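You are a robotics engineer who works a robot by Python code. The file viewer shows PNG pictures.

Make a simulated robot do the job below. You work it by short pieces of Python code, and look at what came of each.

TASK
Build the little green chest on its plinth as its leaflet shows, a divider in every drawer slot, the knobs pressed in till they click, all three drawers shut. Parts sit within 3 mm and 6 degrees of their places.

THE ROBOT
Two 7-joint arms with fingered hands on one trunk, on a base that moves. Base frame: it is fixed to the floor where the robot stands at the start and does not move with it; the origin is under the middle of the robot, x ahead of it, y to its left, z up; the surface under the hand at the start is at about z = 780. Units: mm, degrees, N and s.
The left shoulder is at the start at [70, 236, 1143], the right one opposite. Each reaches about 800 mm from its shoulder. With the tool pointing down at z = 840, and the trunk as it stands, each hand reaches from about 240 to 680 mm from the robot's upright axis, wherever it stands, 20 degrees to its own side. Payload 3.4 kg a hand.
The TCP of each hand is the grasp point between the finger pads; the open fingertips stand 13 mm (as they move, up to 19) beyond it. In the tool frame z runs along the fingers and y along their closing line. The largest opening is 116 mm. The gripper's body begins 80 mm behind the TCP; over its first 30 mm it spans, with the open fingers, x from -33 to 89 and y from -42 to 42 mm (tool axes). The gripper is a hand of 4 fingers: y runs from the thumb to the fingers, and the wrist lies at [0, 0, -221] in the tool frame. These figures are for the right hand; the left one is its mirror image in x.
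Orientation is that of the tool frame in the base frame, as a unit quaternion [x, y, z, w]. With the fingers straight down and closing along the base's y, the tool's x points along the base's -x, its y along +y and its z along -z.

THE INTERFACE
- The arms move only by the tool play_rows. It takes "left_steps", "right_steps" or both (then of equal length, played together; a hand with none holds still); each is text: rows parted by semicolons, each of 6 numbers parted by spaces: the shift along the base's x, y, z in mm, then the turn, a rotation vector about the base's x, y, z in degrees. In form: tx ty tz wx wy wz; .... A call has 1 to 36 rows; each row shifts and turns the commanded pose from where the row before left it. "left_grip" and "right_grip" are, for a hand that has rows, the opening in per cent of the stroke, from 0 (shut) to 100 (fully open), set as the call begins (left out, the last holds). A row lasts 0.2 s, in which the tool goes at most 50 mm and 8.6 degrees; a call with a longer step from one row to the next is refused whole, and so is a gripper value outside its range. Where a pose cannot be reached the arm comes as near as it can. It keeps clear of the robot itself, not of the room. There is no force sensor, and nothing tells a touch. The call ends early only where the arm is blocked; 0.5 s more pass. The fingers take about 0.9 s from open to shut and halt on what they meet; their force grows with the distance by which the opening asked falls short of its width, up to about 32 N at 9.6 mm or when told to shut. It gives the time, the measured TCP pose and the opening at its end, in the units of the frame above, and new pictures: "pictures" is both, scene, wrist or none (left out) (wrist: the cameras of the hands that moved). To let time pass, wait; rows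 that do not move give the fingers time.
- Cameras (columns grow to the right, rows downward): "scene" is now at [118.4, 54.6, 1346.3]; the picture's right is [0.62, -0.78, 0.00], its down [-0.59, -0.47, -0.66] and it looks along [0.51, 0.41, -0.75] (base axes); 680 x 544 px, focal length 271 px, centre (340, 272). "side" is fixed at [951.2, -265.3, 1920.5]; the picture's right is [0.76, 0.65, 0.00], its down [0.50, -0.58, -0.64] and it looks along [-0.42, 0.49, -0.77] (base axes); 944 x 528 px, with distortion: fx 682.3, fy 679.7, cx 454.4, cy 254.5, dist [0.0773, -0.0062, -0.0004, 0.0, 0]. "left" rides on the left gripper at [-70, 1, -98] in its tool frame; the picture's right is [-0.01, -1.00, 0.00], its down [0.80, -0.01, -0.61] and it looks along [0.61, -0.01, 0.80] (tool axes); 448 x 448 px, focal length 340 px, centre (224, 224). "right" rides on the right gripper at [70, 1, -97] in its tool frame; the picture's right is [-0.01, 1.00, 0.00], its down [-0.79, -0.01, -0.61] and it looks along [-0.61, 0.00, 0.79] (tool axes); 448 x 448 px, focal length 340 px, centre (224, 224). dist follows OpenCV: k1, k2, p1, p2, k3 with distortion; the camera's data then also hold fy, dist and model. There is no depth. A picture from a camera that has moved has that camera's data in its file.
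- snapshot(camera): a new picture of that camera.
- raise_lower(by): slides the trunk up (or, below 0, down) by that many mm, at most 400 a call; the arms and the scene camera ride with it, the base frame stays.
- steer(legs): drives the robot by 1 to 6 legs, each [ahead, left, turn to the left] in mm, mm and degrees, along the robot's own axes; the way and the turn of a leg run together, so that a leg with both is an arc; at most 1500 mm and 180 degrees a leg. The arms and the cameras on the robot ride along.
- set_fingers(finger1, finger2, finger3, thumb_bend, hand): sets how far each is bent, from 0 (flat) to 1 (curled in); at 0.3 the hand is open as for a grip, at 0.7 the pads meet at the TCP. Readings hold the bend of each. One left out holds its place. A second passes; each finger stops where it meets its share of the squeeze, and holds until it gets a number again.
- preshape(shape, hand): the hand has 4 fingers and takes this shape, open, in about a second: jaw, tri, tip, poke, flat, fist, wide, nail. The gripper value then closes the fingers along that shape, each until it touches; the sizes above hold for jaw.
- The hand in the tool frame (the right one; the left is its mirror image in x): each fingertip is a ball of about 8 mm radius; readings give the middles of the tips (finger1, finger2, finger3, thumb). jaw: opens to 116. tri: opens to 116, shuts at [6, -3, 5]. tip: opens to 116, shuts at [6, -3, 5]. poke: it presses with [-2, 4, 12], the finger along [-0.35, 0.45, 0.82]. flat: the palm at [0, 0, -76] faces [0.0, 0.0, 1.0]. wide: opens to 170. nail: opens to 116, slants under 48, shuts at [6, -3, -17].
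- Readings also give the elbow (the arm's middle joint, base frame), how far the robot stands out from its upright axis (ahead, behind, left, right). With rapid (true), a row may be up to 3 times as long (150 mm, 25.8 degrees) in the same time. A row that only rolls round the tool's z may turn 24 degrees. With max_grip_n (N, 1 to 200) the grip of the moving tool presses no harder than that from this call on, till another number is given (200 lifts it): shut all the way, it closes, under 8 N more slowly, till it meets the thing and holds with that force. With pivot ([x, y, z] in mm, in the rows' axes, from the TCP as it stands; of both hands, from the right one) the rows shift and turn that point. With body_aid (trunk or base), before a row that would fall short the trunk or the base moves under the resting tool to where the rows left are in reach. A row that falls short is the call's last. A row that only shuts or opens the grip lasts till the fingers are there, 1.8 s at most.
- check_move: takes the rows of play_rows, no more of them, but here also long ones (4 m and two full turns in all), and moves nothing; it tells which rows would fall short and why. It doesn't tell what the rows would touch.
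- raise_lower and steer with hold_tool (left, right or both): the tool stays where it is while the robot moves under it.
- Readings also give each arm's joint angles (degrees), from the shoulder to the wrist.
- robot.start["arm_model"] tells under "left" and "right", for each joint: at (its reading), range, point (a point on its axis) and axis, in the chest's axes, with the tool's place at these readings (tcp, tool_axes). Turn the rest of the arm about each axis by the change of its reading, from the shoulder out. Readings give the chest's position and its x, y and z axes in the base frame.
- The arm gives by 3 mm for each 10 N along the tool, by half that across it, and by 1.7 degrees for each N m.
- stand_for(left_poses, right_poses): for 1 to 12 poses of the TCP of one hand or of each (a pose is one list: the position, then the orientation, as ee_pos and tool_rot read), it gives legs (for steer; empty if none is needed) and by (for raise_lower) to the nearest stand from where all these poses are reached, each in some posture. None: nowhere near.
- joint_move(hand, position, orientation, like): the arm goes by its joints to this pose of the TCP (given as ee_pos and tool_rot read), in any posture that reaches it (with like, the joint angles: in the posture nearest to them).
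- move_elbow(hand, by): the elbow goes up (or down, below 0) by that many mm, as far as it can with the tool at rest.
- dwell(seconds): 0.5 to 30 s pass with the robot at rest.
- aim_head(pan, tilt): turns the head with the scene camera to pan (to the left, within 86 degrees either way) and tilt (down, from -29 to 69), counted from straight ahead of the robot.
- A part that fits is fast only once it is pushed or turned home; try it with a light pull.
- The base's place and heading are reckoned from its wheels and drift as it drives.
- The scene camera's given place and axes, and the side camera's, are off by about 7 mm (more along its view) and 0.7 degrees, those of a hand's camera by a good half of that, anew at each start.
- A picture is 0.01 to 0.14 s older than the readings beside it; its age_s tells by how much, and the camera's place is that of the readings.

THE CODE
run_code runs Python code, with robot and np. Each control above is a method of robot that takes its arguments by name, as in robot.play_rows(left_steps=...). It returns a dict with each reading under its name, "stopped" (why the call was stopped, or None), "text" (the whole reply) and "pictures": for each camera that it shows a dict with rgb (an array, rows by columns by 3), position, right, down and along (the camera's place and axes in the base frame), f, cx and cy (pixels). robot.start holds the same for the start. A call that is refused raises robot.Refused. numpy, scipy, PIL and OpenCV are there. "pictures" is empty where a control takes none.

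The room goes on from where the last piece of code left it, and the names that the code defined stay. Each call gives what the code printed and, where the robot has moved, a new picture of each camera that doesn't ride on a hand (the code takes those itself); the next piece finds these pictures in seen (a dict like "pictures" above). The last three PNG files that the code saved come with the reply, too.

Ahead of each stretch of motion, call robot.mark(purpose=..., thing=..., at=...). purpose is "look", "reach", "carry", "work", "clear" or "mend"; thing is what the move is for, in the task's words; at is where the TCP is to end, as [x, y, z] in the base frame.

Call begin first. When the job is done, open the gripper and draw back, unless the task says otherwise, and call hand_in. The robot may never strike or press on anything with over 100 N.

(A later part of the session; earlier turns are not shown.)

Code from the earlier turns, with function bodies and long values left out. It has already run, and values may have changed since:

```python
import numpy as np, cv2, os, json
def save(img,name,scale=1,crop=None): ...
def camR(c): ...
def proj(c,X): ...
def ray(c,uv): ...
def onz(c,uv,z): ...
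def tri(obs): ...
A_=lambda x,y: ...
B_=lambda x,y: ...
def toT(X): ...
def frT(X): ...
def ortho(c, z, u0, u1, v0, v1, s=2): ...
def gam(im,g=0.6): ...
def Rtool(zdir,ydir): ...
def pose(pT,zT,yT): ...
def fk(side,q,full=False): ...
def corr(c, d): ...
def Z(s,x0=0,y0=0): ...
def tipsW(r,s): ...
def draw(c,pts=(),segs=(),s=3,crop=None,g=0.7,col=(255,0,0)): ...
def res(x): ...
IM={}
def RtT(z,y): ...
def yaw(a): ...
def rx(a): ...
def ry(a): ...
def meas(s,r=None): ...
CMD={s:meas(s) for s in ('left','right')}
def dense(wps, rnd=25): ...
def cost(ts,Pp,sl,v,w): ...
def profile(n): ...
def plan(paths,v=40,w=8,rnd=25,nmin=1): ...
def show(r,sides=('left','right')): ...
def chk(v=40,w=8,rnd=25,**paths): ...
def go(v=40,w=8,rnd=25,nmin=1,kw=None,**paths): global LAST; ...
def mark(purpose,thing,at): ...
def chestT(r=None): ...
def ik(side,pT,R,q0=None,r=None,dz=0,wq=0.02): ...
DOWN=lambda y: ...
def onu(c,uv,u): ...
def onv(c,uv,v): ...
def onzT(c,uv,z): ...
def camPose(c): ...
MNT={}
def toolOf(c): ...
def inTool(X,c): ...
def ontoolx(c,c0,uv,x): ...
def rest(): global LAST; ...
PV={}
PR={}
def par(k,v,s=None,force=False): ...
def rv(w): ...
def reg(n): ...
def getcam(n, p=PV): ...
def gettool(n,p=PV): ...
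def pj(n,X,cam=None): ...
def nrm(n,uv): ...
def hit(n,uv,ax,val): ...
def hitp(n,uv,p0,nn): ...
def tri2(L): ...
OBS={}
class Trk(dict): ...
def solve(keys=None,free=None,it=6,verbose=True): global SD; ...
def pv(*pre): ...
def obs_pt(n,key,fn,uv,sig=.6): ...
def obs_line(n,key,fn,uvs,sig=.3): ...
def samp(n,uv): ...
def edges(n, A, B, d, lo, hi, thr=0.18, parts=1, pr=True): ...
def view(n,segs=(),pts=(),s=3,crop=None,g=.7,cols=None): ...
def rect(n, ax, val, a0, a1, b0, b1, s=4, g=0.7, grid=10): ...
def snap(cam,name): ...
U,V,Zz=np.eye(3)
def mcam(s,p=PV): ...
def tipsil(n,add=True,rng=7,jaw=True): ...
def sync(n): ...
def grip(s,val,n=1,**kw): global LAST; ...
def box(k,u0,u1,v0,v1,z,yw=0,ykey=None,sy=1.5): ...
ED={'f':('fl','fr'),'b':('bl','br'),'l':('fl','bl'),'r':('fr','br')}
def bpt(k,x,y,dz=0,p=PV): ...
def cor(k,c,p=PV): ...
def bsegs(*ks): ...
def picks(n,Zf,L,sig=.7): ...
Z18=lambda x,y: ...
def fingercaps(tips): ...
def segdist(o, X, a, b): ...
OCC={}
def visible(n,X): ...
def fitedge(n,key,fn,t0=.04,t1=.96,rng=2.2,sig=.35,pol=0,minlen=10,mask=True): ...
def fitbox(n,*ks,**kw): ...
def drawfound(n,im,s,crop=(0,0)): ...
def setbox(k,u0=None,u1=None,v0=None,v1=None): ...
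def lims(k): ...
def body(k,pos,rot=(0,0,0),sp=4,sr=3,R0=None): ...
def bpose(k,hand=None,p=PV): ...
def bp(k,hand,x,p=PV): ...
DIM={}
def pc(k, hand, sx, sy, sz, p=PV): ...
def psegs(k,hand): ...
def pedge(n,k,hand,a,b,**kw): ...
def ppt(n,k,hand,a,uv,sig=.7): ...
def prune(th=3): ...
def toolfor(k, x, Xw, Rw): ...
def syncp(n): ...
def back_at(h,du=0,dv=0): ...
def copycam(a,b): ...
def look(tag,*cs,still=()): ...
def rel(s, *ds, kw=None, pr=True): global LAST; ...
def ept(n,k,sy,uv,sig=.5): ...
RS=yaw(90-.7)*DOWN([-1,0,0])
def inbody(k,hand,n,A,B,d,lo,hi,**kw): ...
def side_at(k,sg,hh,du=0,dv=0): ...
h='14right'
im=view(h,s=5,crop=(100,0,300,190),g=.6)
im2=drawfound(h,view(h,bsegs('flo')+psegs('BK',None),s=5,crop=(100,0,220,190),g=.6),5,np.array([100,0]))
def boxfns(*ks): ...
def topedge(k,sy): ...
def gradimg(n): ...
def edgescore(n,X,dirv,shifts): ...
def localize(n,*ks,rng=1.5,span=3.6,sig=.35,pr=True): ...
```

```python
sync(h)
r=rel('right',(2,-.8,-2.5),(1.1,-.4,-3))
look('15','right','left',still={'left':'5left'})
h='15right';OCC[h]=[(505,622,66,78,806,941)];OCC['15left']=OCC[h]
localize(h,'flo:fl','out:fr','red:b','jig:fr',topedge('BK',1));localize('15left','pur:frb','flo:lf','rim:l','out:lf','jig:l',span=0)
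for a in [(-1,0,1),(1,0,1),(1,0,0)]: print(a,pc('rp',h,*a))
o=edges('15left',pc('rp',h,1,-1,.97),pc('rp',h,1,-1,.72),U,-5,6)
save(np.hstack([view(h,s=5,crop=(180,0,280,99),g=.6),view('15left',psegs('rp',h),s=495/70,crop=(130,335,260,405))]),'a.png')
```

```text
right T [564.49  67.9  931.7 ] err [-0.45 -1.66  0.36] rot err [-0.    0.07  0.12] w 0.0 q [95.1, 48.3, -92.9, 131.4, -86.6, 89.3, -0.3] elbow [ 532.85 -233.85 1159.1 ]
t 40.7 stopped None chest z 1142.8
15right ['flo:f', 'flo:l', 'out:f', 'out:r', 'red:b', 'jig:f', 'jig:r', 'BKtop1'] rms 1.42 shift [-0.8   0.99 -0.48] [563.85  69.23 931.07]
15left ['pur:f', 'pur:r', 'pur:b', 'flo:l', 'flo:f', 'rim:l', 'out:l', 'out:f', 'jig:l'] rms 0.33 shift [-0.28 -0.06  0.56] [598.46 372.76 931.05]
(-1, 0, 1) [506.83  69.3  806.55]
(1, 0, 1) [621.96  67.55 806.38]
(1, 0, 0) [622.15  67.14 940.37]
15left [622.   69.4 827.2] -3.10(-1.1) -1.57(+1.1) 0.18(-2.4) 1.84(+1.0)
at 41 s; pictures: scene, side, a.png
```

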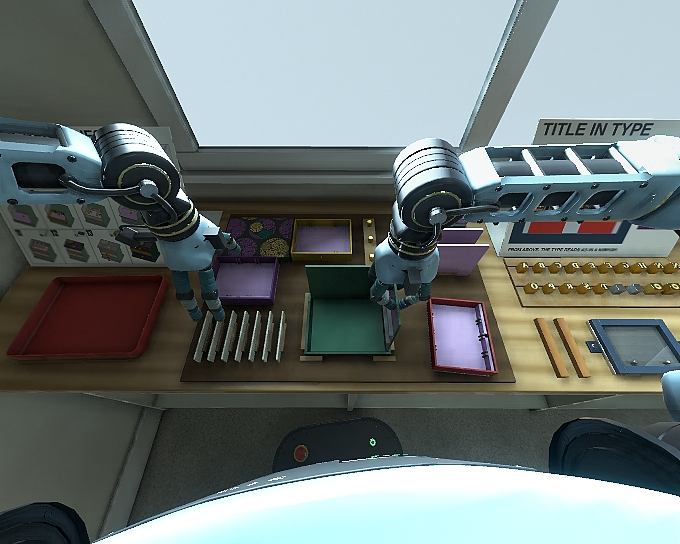

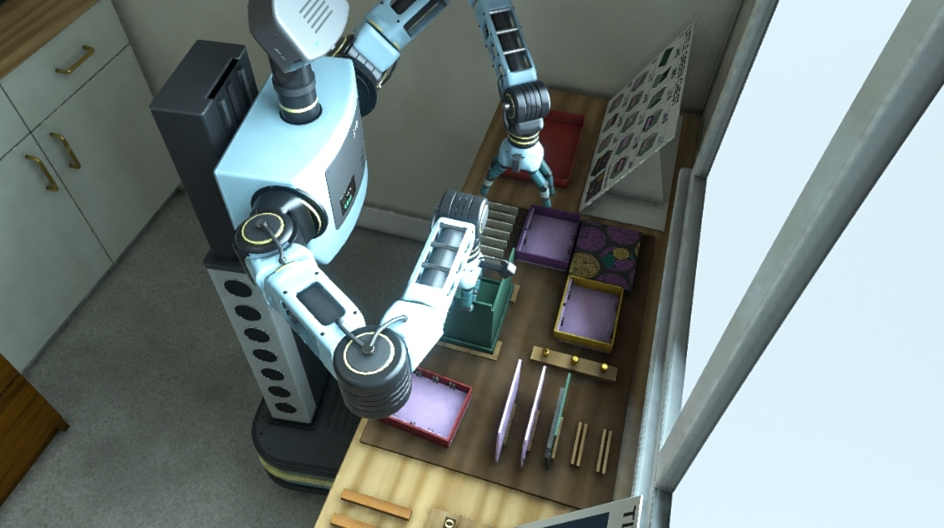

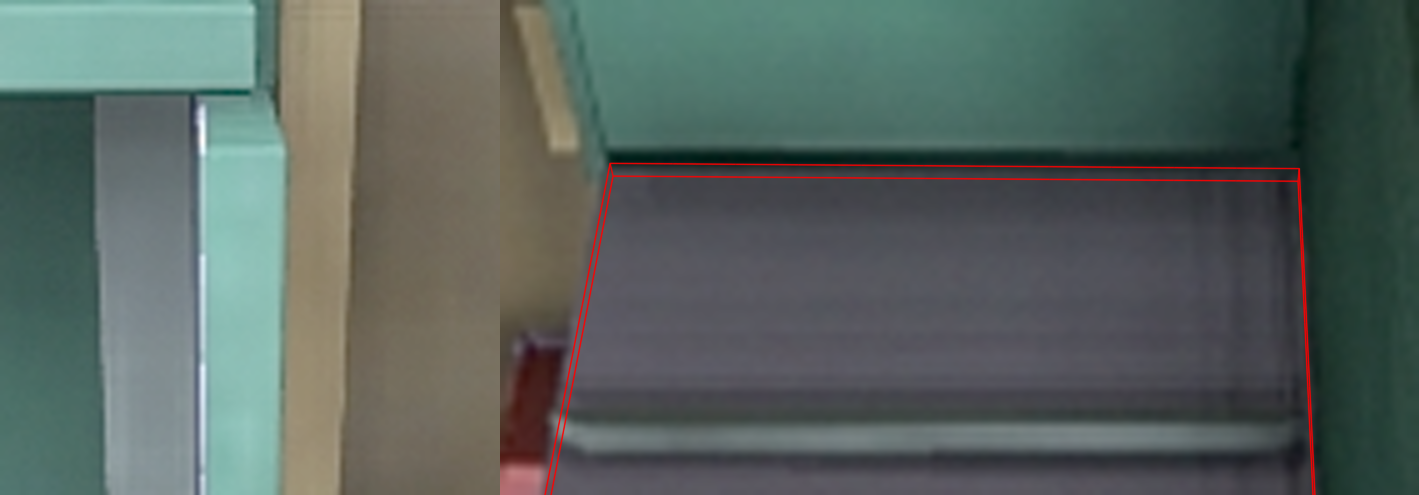

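```python
sync(h);mark('work','side panel (right)',[564.5,69.3,915])
r=rel('right',(.5,.15,-1.5),(0,0,-2.5),(0,0,-2.5))
def tz(s,tag):
    snap(s,tag+s);return gettool(tag+s)[0]
p=tz('right','16');print(p,p-CMD['right'][0])
if p[2]-CMD['right'][0][2]<1.8:
    r=rel('right',(0,0,-3),(0,0,-3),(0,0,-3),(0,0,-2));p=tz('right','17');print(p,p-CMD['right'][0])
```

```text
right T [565.94  67.71 923.7 ] err [ 1.59 -1.67 -0.87] rot err [0.17 0.26 0.08] w 0.0 q [94.3, 48.5, -93.6, 131.4, -87.9, 88.6, -0.5] elbow [ 531.73 -233.92 1153.9 ]
t 42.0 stopped None chest z 1142.8
[565.16  68.   923.84] [ 0.81 -1.38 -0.73]
right T [565.35  70.14 916.  ] err [1.01 0.76 2.43] rot err [0.12 0.04 0.19] w 0.0 q [93.3, 48.2, -94.4, 131.4, -89.6, 87.9, -0.2] elbow [ 531.75 -234.14 1153.6 ]
t 43.0 stopped None chest z 1144.6
[563.86  69.64 916.47] [-0.49  0.26  2.89]
at 43 s; pictures: scene, side
```

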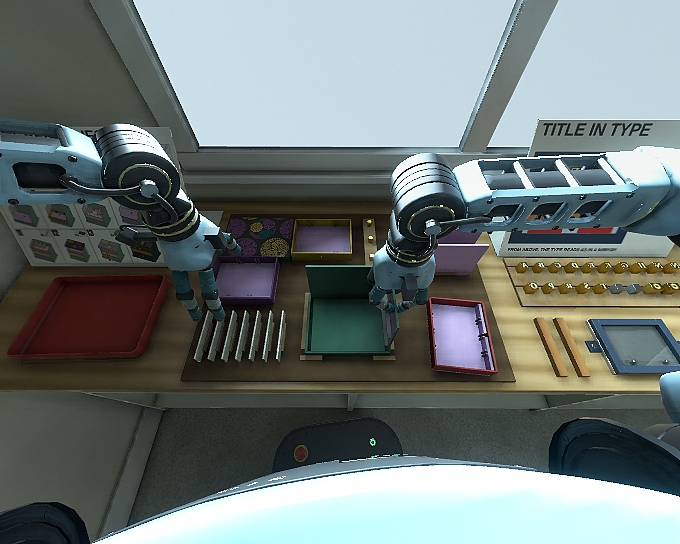

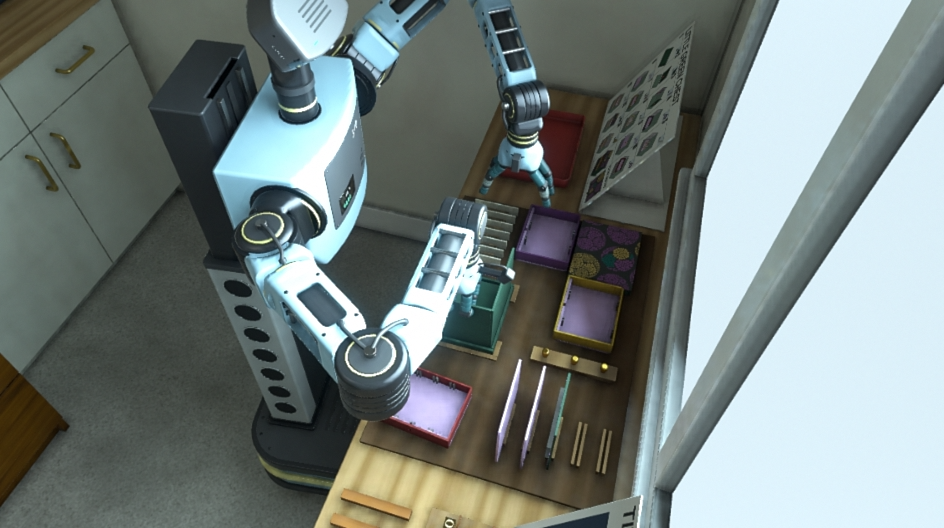

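```python
mark('clear','side panel (right)',[564.5,69.3,965])
r=rel('right',(0,0,2.5),(0,0,0),(0,0,0),(0,0,4),kw=dict(right_grip=15),pr=False)
RB=yaw(-.7)*DOWN([-1,0,0]);p0=CMD['right'][0]
mark('reach','side panel',[779.4,-73,913])
r=go(right=[([p0[0],p0[1],968],CMD['right'][1]),([768,-64,975],yaw(8)*RB),([779.4,-73,948],RB)],w=8.4)
look('18','right','left','scene',still={'left':'5left','scene':'5scene'})
h='18right'
localize(h,'w1:fb','s2:fb','hold:lr','yel:rl',{'e':lambda p:(bpt('w1',-1.9,p['w1.b'],0,p),bpt('w1',1.9,p['w1.b'],0,p))})
save(np.hstack([drawfound(h,view(h,s=1.5),1.5,np.zeros(2)),view('18scene',s=672/120,crop=(290,250,410,370))]),'a.png')
```

```text
14 rows
right T [781.3  -75.18 947.7 ] err [ 1.9  -2.18 -0.3 ] rot err [0.03 0.16 0.14] w 17.1 q [97.1, 51.4, -95.2, 83.8, -85.5, 90.8, 39.4] elbow [ 524.92 -243.61 1158.8 ]
t 47.8 stopped None chest z 1143.0
["right joints allow a turn about the tool's z of: [130.0, -210.0]"]
18right ['w1:f', 'w1:b', 's2:f', 's2:b', 'hold:l', 'hold:r', 'yel:r', 'yel:l'] rms 1.83 shift [-0.42 -0.31  0.12] [780.49 -75.52 947.63]
at 48 s; pictures: scene, side, a.png
```

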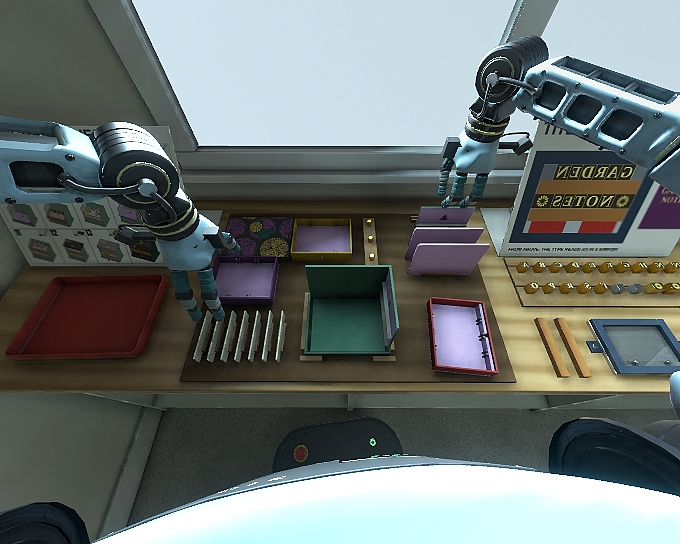

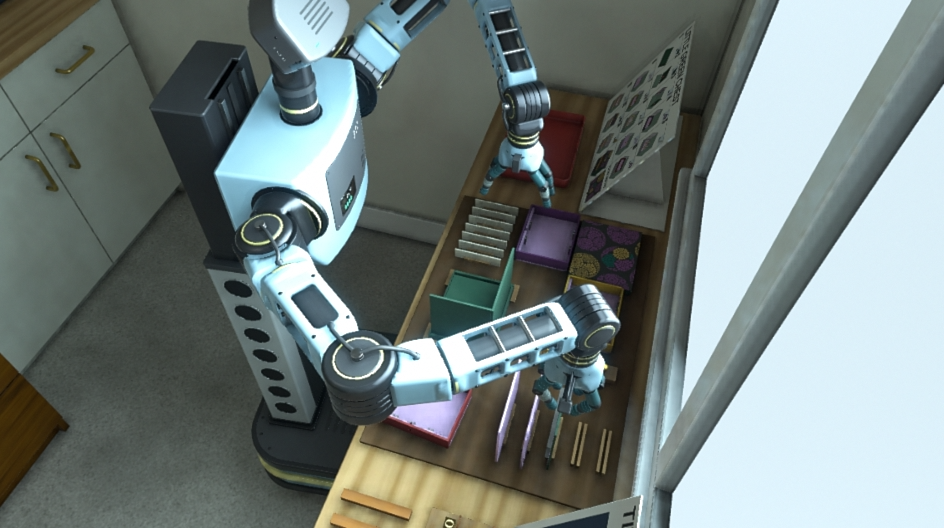

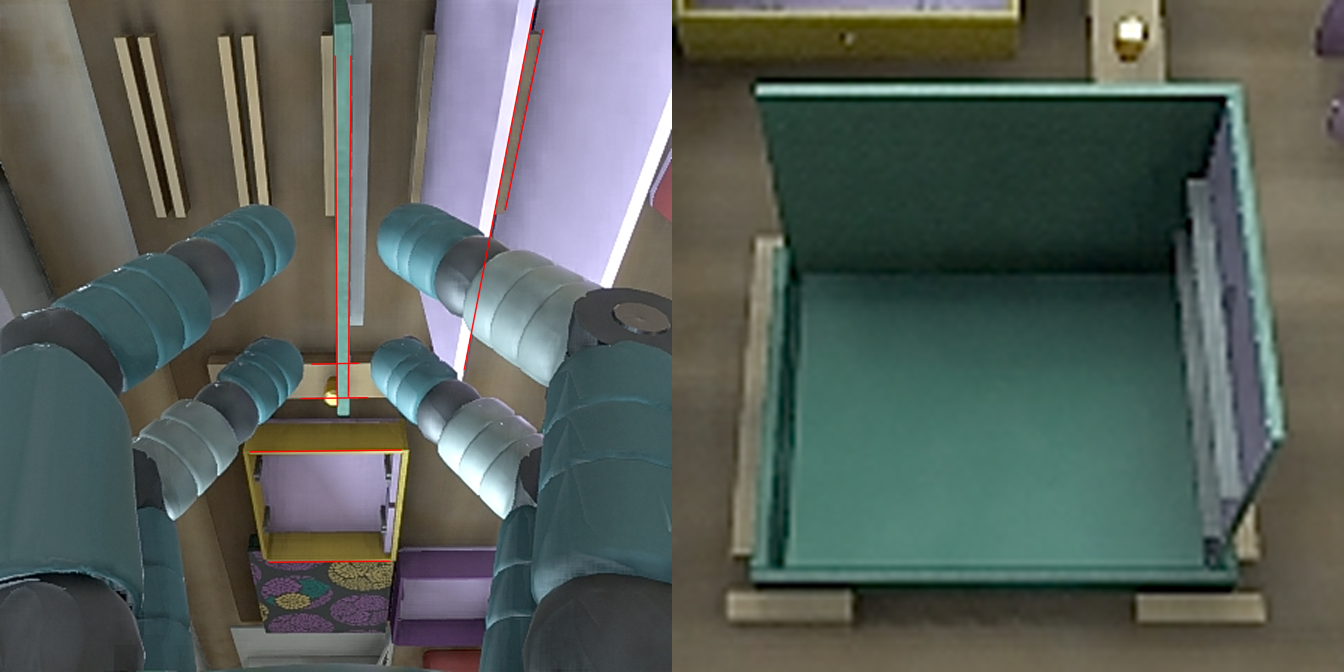

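```python
for k in [k for k in OBS if k[1].startswith(('s1:','s2:'))]: del OBS[k]
PV['s2.u']=735.2;PV['s1.u']=692;PR['s2.u']=(735,3);PR['s1.u']=(692,3)
localize(h,'w1:fb','hold:lr','yel:rl');sync(h);Rk=CMD['right'][1]
r=go(right=[([779.2,-73,933],Rk),([779.2,-73,912.5],Rk)],v=16)
r=grip('right',0)
mark('carry','side panel (left)',[566,221,915])
path=[([779.2,-73,1068],Rk),([556,222,1066],RS),([556,222,945],RS)]
r=go(right=[([779.2,-73,935],Rk)],v=12)
assert 'every row' in chk(right=path,v=38,rnd=22)['text']
r=go(right=path,v=38,rnd=22)
```

```text
18right ['w1:f', 'w1:b', 'hold:l', 'hold:r', 'yel:r', 'yel:l'] rms 0.9 shift [-0.39 -0.15 -0.19] [780.52 -75.34 947.34]
3 rows
right T [778.74 -69.27 912.7 ] err [-0.46  3.73  0.2 ] rot err [-0.04 -0.03  0.19] w 17.1 q [93.7, 51.3, -96.2, 84.6, -87.3, 86.8, 40.3] elbow [ 525.38 -243.81 1152.6 ]
t 48.9 stopped None chest z 1143.0
["right joints allow a turn about the tool's z of: [130.0, -210.0]"]
right T [778.82 -68.33 911.7 ] err [-0.38  4.67 -0.8 ] rot err [-0.04 -0.03  0.19] w 0.4 q [93.6, 51.2, -96.2, 84.6, -87.4, 86.7, 40.3] elbow [ 526.15 -239.78 1150.5 ]
t 50.6 stopped None chest z 1143.0
[[18.7, 9.2, 4.3], [-19.2, 8.2, 3.4], [-18.9, -4.4, 4.4], [17.7, -4.3, 3.0]]
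2 rows
right T [780.81 -70.28 935.4 ] err [1.61 2.72 0.4 ] rot err [ 0.03 -0.13  0.19] w 0.4 q [95.6, 51.1, -95.0, 84.1, -86.4, 89.5, 40.0] elbow [ 524.47 -243.41 1158.7 ]
t 51.6 stopped None chest z 1143.0
["right joints allow a turn about the tool's z of: [130.0, -210.0]"]
20 rows: every row is in reach
right fingertips at the last pose, as now bent (base frame): [[442.0, 425.0, 940.0], [407.0, 412.0, 940.0], [402.0, 424.0, 940.0], [436.0, 437.0, 941.0]]
20 rows
right T [558.87 223.1  943.  ] err [ 2.87  1.1  -2.  ] rot err [ 0.22 -0.05 -0.1 ] w 0.8 q [96.4, 15.0, -91.4, 109.3, -84.3, 88.0, 11.6] elbow [ 584.26  -82.31 1173.2 ]
t 57.0 stopped None chest z 1141.5
["right joints allow a turn about the tool's z of: [160.0, -180.0]"]
at 57 s; pictures: scene, side
```

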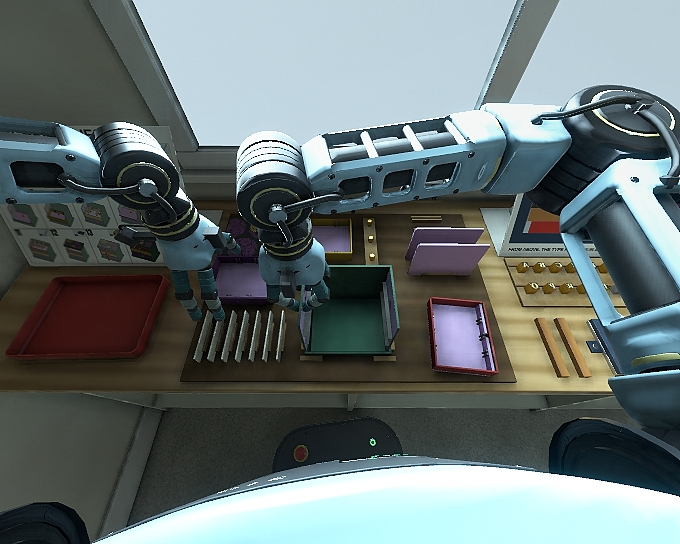

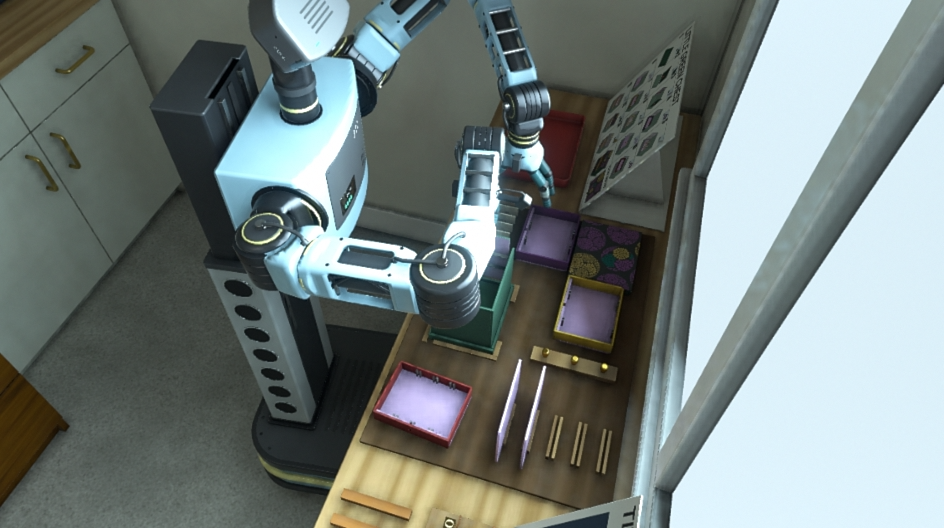

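```python
look('19','right','left','scene',still={'left':'5left','scene':'5scene'});h='19right'
DIM['lp']='SP';body('lp',[0,1.4,-9],(1.2,0,.8),sp=(1.5,1,1),sr=(2,.7,.7))
OCC[h]=[(498,614,212,225,820,955)];OCC['19left']=OCC[h];OCC['19scene']=OCC[h]
localize(h,'flo:f','out:fl','jig:fl','mat:f',topedge('BK',1));localize('19left','pur:frb','rim:l','out:l','jig:l',span=0)
save(np.hstack([drawfound(h,view(h,psegs('lp',h),s=1.8),1.8,np.zeros(2)),view('19left',psegs('lp',h),s=1.8*448/200,crop=(90,235,285,435))]),'a.png')
```

```text
19right ['flo:f', 'out:f', 'out:l', 'jig:f', 'jig:l'] rms 1.0 shift [-0.08  1.17 -0.  ] [557.27 223.8  943.66]
19left ['pur:f', 'pur:r', 'pur:b', 'rim:l', 'out:l', 'jig:l'] rms 0.27 shift [-0.37  0.27  0.28] [598.41 373.12 930.75]
at 57 s; pictures: a.png
```

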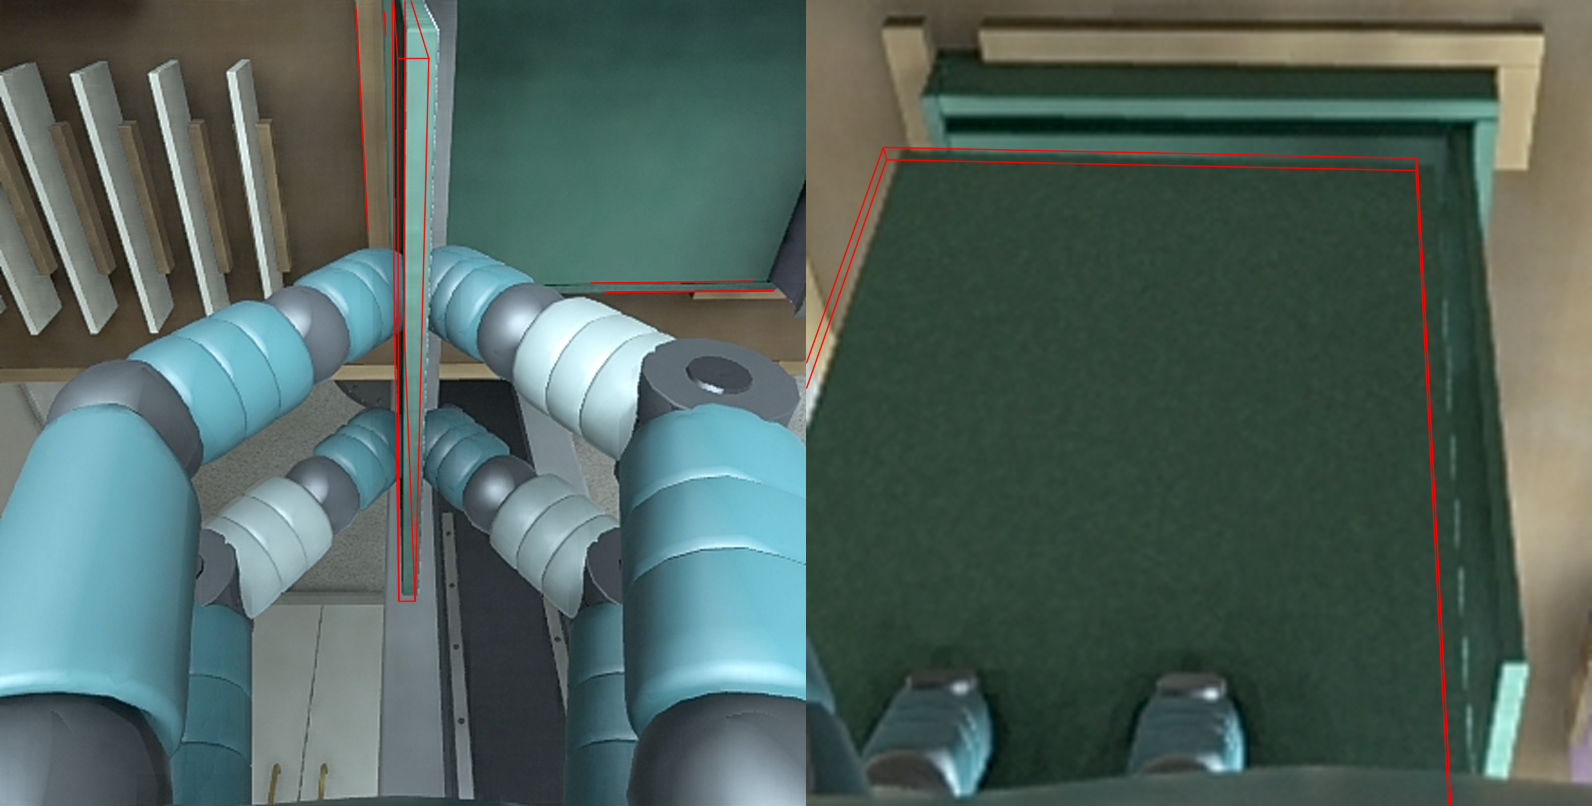

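```python
ZL=lambda x,y:Z(1.8*448/200,90,235)(x-806.4,y)
ppt(h,'lp',h,(1,0,0),Z(1.8)(422,28),.7);ppt(h,'lp',h,(-1,0,0),Z(1.8)(410.5,595),.7);ppt('19left','lp',h,(-1,-1,1),ZL(902,151),.6)
PR['lp.p0']=(3,3);PR['lp.p1']=(2.5,2)
loc=lambda tag:[k for k in OBS if k[0].startswith(tag) ]
fr_=lambda *pre:(lambda u:u.startswith(pre))
solve(loc('19'),fr_('i_19','lp'))
for it in range(2):
    for sy in (-1,1): pedge(h,'lp',h,(1,sy,0),(-1,sy,0),rng=2,mask=False,t0=.03,t1=.3 if sy<0 else .95)
    pedge('19left','lp',h,(1,-1,1),(-1,-1,1),mask=False,t0=.1,t1=.95,rng=2);pedge('19left','lp',h,(-1,-1,1),(-1,-1,0),mask=False,t1=.4,rng=2)
    fitedge(h,'lp.ledge',lambda p:(bp('lp',h,[55,-p['LG.y'],p['LG.z']],p),bp('lp',h,[15,-p['LG.y'],p['LG.z']],p)),mask=False,rng=3)
    solve(loc('19'),fr_('i_19','lp'))
print([k[1] for k in loc('19')]);pv('lp')
for a in [(-1,0,1),(1,0,1),(-1,0,0),(1,0,0)]: print(a,pc('lp',h,*a))
print('groove ends',bpt('flo',-PV['flo.a'],76.2),bpt('flo',PV['flo.a'],76.2),'back face',pc('BK',None,-1,1,0),pc('BK',None,-1,1,1))
o=edges('19left',pc('BK',None,-1,-1,.8),pc('BK',None,-1,-1,.5),U,-3,3,thr=.4);o=edges('19left',pc('BK',None,-1,-1,.4),pc('BK',None,-1,-1,.05),U,-3,3,thr=.4)
localize('19scene','jig:rf','mat:fr','red:fb',rng=1.5,sig=.4,span=0)
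save(np.hstack([view(h,psegs('lp',h),s=6,crop=(205,0,265,90)),view('19left',psegs('lp',h),s=540/100,crop=(90,245,275,345)),view('19scene',psegs('lp',h),s=9,crop=(292,305,318,365),g=.5)]),'a.png')
```

```text
rms 0.63 n 14 bad: []
rms 0.61 n 19 bad: []
rms 0.61 n 19 bad: []
['flo:f', 'out:f', 'out:l', 'jig:f', 'jig:l', 'pur:f', 'pur:r', 'pur:b', 'rim:l', 'out:l', 'jig:l', 'lp(1, 0, 0)', 'lp(-1, 0, 0)', 'lp(-1, -1, 1)', 'lp(1, -1, 0)(-1, -1, 0)', 'lp(1, 1, 0)(-1, 1, 0)', 'lp(1, -1, 1)(-1, -1, 1)', 'lp(-1, -1, 1)(-1, -1, 0)', 'lp.ledge']
lp.p0=3.34±0.14  lp.r0=1.32±0.12  lp.p1=2.39±0.07  lp.r1=0.27±0.19  lp.p2=-9.86±0.40  lp.r2=0.91±0.09
(-1, 0, 1) [503.64 226.62 819.16]
(1, 0, 1) [618.73 223.   819.65]
(-1, 0, 0) [502.96 223.16 953.1 ]
(1, 0, 0) [618.06 219.54 953.59]
groove ends [508.15 221.79 804.23] [622.96 220.31 804.23] back face [624.15 222.64 924.96] [623.74 222.43 790.12]
19left [627.7 222.5 837.3] -0.03(+8.2)
19left [627.9 222.5 894.6] -0.07(+10.3)
19scene ['jig:r', 'jig:f', 'mat:f', 'mat:r', 'red:f', 'red:b'] rms 1.96 shift [ 0.65 -0.5  -0.05]
at 57 s; pictures: a.png
```

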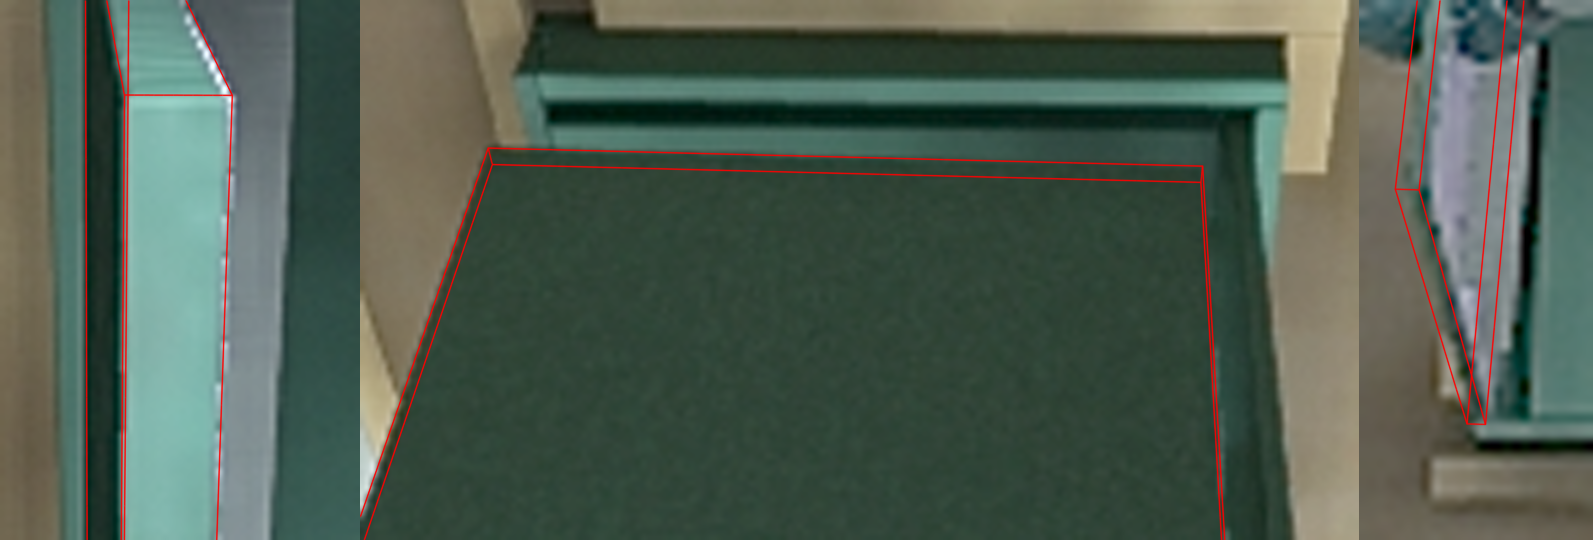

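```python
sync(h)
r=go(right=[side_at('lp',1,5,-1.8)],v=6)
def lp_check(tag):
    look(tag,'right','left',still={'left':'5left'});h=tag+'right';OCC[h]=[(504,622,212,223,808,942)];OCC[tag+'left']=[]
    localize(h,'flo:f','out:fl','jig:fl',topedge('BK',1),pr=False);localize(tag+'left','pur:frb','out:l','jig:l',span=0,pr=False)
    pedge(tag+'left','lp',h,(-1,-1,1),(-1,-1,0),mask=False,t0=.08,t1=.45,rng=2.5);solve(loc(tag),fr_('i_'+tag))
    G=[bpt('flo',0.9+sx*57.55,76.2) for sx in (-1,1)];E=[pc('lp',h,sx,0,1)-g for sx,g in zip((-1,1),G)];print('foot error front, rear',E,'tool',gettool(h)[0]);sync(h);return np.mean(E,0)
e=lp_check('20')
r=rel('right',np.array([.4,0,1.8])*.6-e*.6,np.array([.4,0,1.8])*.4-e*.4)
e=lp_check('21');h='21right'
save(np.hstack([view(h,s=5,crop=(180,0,280,99),g=.6),view('21left',psegs('lp',h),s=495/90,crop=(100,240,275,330))]),'a.png')
```

```text
2 rows
right T [560.52 221.62 934.8 ] err [-0.75 -1.59  1.47] rot err [-0.07 -0.22  0.33] w 0.7 q [95.9, 13.9, -92.6, 107.7, -84.7, 88.5, 9.8] elbow [ 585.7   -77.48 1168.7 ]
t 57.9 stopped None chest z 1141.5
["right joints allow a turn about the tool's z of: [160.0, -180.0]"]
rms 1.52 n 11 bad: [(('20right', 'flo:f'), [3.8, 3.8])]
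foot error front, rear [array([-0.86, -0.93,  3.15]), array([-0.8 , -0.22,  3.77])] tool [561.55 222.57 931.77]
right T [561.52 222.93 931.6 ] err [-1.26 -0.22  1.49] rot err [-0.08  0.09 -0.03] w 0.7 q [95.7, 13.7, -92.8, 107.3, -85.0, 88.3, 9.6] elbow [ 584.5   -75.22 1169.1 ]
t 58.5 stopped None chest z 1141.5
rms 1.41 n 11 bad: [(('21right', 'flo:f'), [3.4, 3.0])]
foot error front, rear [array([-0.2 ,  0.42,  0.64]), array([-0.15,  0.93,  1.38])] tool [562.08 223.88 929.31]
at 59 s; pictures: scene, side, a.png
```

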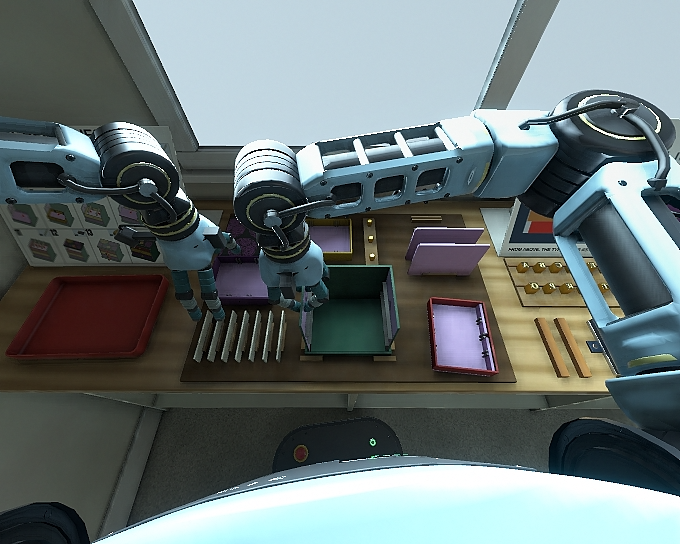

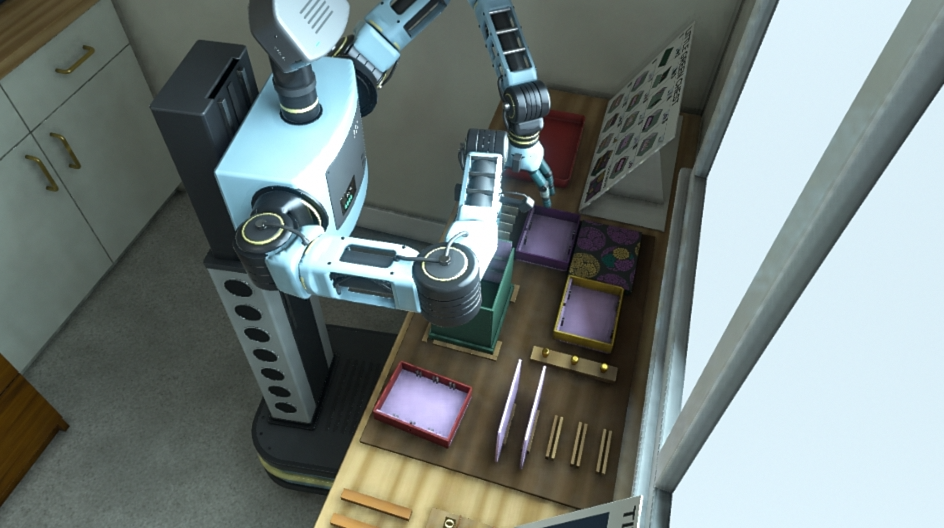

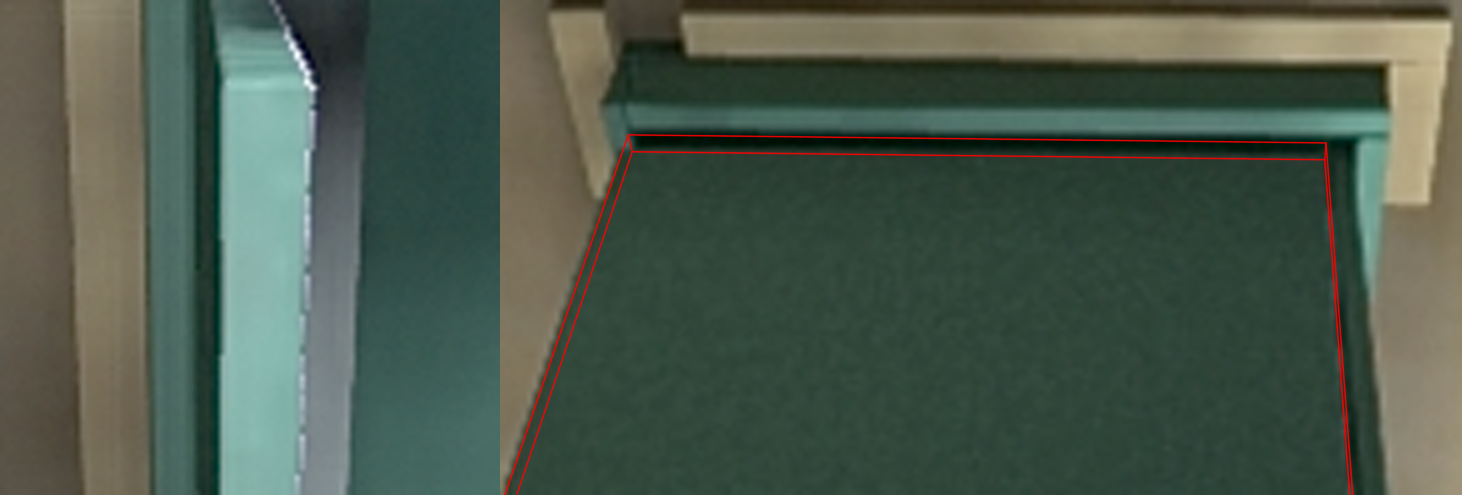

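```python
mark('work','side panel (left)',[563,223.3,915])
CMD['right']=(CMD['right'][0]+[0,0,1.2],CMD['right'][1])
r=rel('right',(.9,-.6,-.8),(0,0,-2.5),(0,0,-3))
p=tz('right','22');print(p,p-CMD['right'][0])
if p[2]-CMD['right'][0][2]<1.8:
    r=rel('right',(0,0,-3),(0,0,-3),(0,0,-3),(0,0,-2.5));p=tz('right','23');print(p,p-CMD['right'][0])
```

```text
right T [562.54 223.03 927.8 ] err [-0.44 -0.25  3.59] rot err [0.08 0.24 0.08] w 0.7 q [95.3, 13.9, -93.2, 107.4, -85.4, 87.9, 9.4] elbow [ 584.    -76.64 1165.  ]
t 59.4 stopped None chest z 1141.6
[561.92 222.77 928.49] [-1.07 -0.51  4.28]
at 59 s; pictures: scene, side
```

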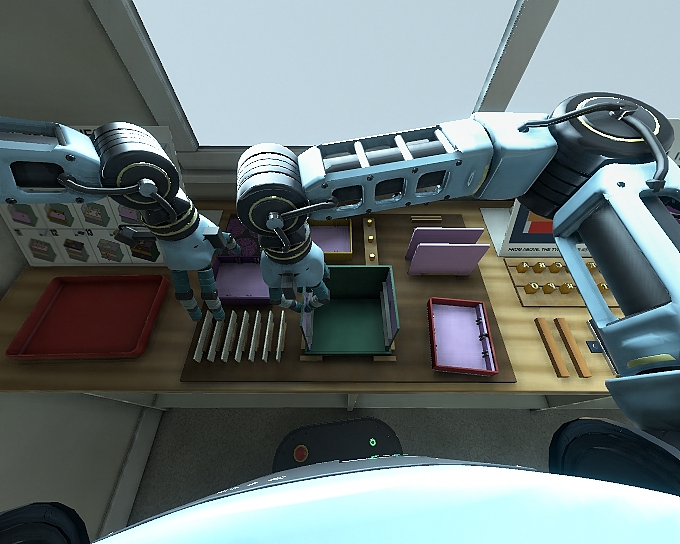

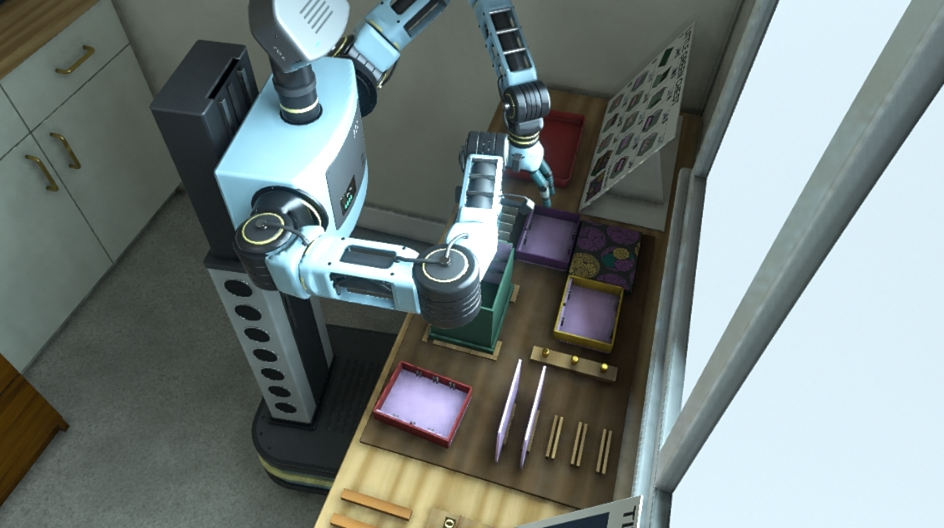

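```python
look('22','left','scene',still={'left':'5left','scene':'5scene'});h='22right'
a=view('22left',s=16,crop=(112,252,152,282),g=.45);b=view('22left',s=16,crop=(232,255,272,285),g=.45)
c=view(h,s=5,crop=(160,0,288,96),g=.6);d=view('22scene',s=16,crop=(292,335,332,365),g=.45)
save(np.vstack([np.hstack([a,b]),np.hstack([c,d])]),'a.png')
```

```text
at 59 s; pictures: a.png
```

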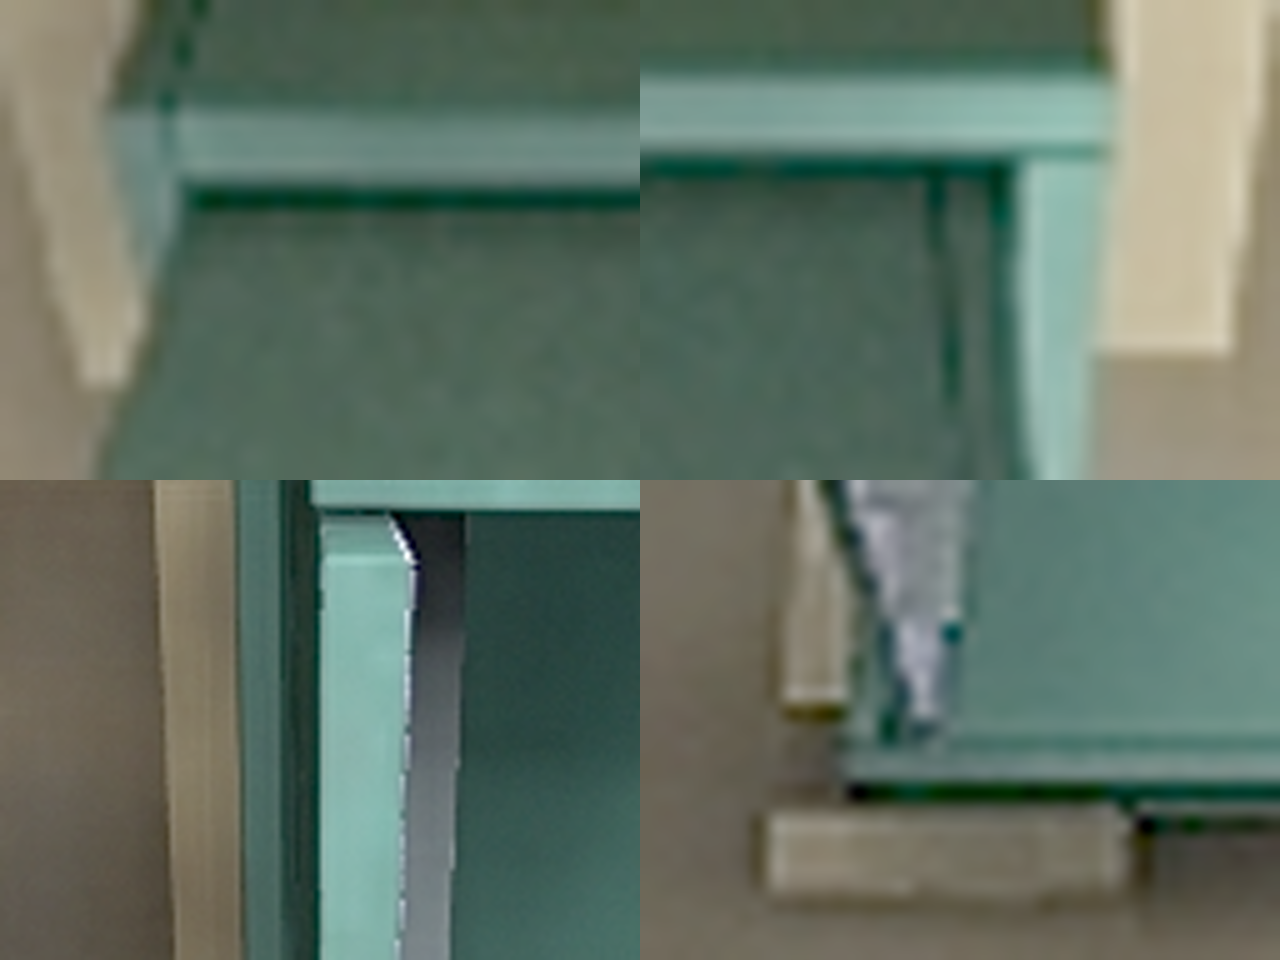

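```python
OCC[h]=[(504,622,212,223,806,940)];OCC['22left']=[]
localize(h,'out:fl','rim:l','jig:fl');localize('22left','pur:frb','out:l','rim:l','jig:l',span=0)
DIM['lp2']='SP';body('lp2',bpose('lp')[0],[PV[f'lp.r{i}'] for i in range(3)],sp=(.7,.7,.7),sr=(1,.4,.4))
for it in range(2):
    for sy in (-1,1): pedge(h,'lp2',h,(1,sy,0),(-1,sy,0),rng=2,mask=False,t0=.03,t1=.3 if sy<0 else .95)
    pedge('22left','lp2',h,(-1,-1,1),(-1,-1,0),mask=False,t0=.08,t1=.4,rng=2)
    fitedge(h,'lp.ledge',lambda p:(bp('lp2',h,[55,-p['LG.y'],p['LG.z']],p),bp('lp2',h,[15,-p['LG.y'],p['LG.z']],p)),mask=False,rng=3)
    solve(loc('22'),fr_('i_22','lp2'))
pv('lp2');print([pc('lp2',h,sx,0,1)-bpt('flo',0.9+sx*57.55,76.2) for sx in (-1,1)],gettool(h)[0])
o=edges(h,bpt('flo',10,76.2),bpt('flo',45,76.2),V,-4,10)
o=edges('22left',bpt('flo',-50,76.2),bpt('flo',-10,76.2),V,-4,10);o=edges('22left',bpt('flo',10,76.2),bpt('flo',50,76.2),V,-4,10)
o=edges('22left',pc('BK',None,-1,-1,.8),pc('BK',None,-1,-1,.5),U,-3,3,thr=.4);o=edges('22left',pc('BK',None,-1,-1,.4),pc('BK',None,-1,-1,.05),U,-3,3,thr=.4)
o=edges('22left',pc('BK',None,-1,1,.85),pc('BK',None,-1,1,.6),U,-3,2,thr=.3);o=edges('22left',pc('BK',None,-1,1,.4),pc('BK',None,-1,1,.05),U,-3,2,thr=.3)
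print(lims('flo'),lims('rim'))
```

```text
22right ['out:f', 'out:l', 'rim:l', 'jig:f', 'jig:l'] rms 1.6 shift [-0.03 -0.3   0.43] [561.88 222.47 928.93]
22left ['pur:f', 'pur:r', 'pur:b', 'out:l', 'rim:l', 'jig:l'] rms 0.33 shift [-0.35  0.26  0.4 ] [598.42 373.1  930.87]
rms 1.02 n 15 bad: [(('22right', 'rim:l'), [-2.6, -3.2])]
rms 1.01 n 15 bad: [(('22right', 'rim:l'), [-2.6, -3.2])]
lp2.p0=3.03±0.54  lp2.r0=1.15±0.13  lp2.p1=2.30±0.07  lp2.r1=0.10±0.30  lp2.p2=-10.15±0.67  lp2.r2=0.68±0.10
[array([-1.37, -1.35,  0.63]), array([-1.31, -0.34,  0.88])] [561.78 222.48 928.78]
22right [593.1 220.7 804.2] -1.08(-18.8) -0.32(+5.2) 3.42(+8.1) 7.76(-4.7) 8.49(+6.5)
22left [535.6 221.4 804.2] 1.12(-2.6) 2.65(+4.7) 8.18(-2.4)
22left [595.6 220.7 804.2] 0.71(-1.3) 2.91(+5.1) 8.60(-4.0)
22left [627.7 222.5 837.3] -0.15(+7.9)
22left [627.9 222.5 894.6] -0.17(+9.8)
22left [623.9 222.5 827.2] -0.54(-3.0) 0.45(+3.1)
22left [624.1 222.6 894.6] -0.48(-5.1) 0.32(+5.1)
[507.16 621.98  71.72 217.99 804.23] [507.16 628.18  65.24 223.85 804.28]
at 59 s; pictures: none, as the robot has not moved
```

```python
mark('mend','side panel (left)',[563.5,223.4,915])
r=rel('right',(0,0,4.8),(1.3,1.0,0),(.7,0,-1.5),(0,0,-2.3),(0,0,-2.3))
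p=tz('right','24');print(p,p-CMD['right'][0])
if p[2]<926:
    mark('work','side panel (left)',[563.5,223.4,915])
    r=rel('right',(-.3,0,-3),(0,0,-3),(0,0,-2.5),(0,0,-2));p=tz('right','25');print(p,p-CMD['right'][0])
```

```text
right T [563.33 224.1  925.8 ] err [-1.65 -0.18  2.89] rot err [-0.03  0.26  0.08] w 0.7 q [95.0, 13.4, -93.5, 106.7, -85.7, 87.7, 9.2] elbow [ 583.58  -76.35 1165.8 ]
t 60.8 stopped None chest z 1141.5
[562.92 223.59 925.64] [-2.07 -0.69  2.73]
right T [562.99 223.06 916.5 ] err [-1.69 -1.23  4.09] rot err [-0.26  0.31  0.07] w 0.7 q [94.2, 13.4, -94.4, 106.8, -86.8, 87.0, 9.4] elbow [ 584.    -75.11 1159.5 ]
t 61.9 stopped None chest z 1141.6
[562.69 223.25 916.29] [-1.99 -1.03  3.88]
at 62 s; pictures: scene, side
```

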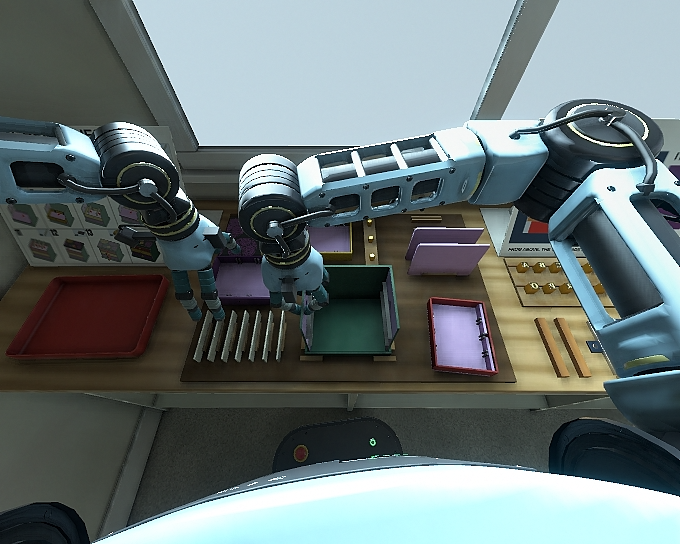

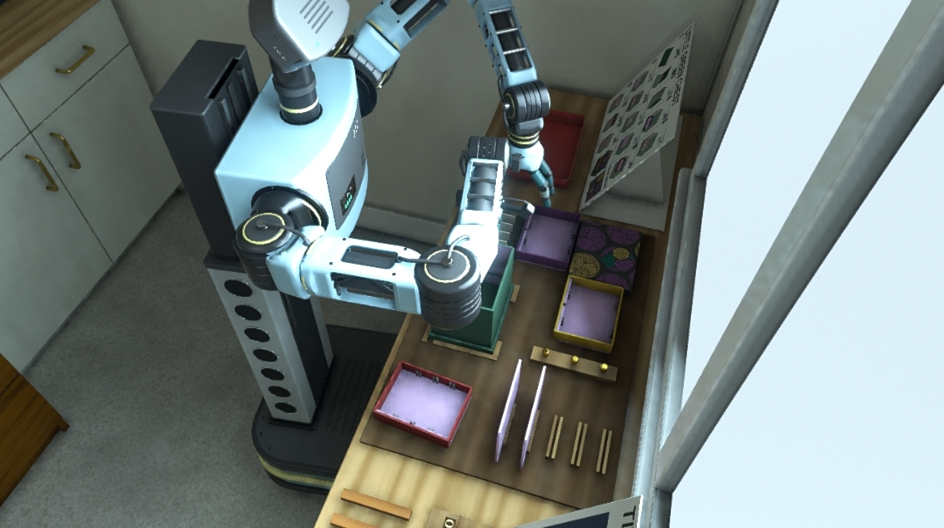

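```python
look('25','left',still={'left':'5left'})
save(np.hstack([view('25left',s=4,crop=(60,330,290,448),g=.55),view('25right',s=472/96,crop=(160,0,288,96),g=.6)]),'a.png')
```

```text
at 62 s; pictures: a.png
```

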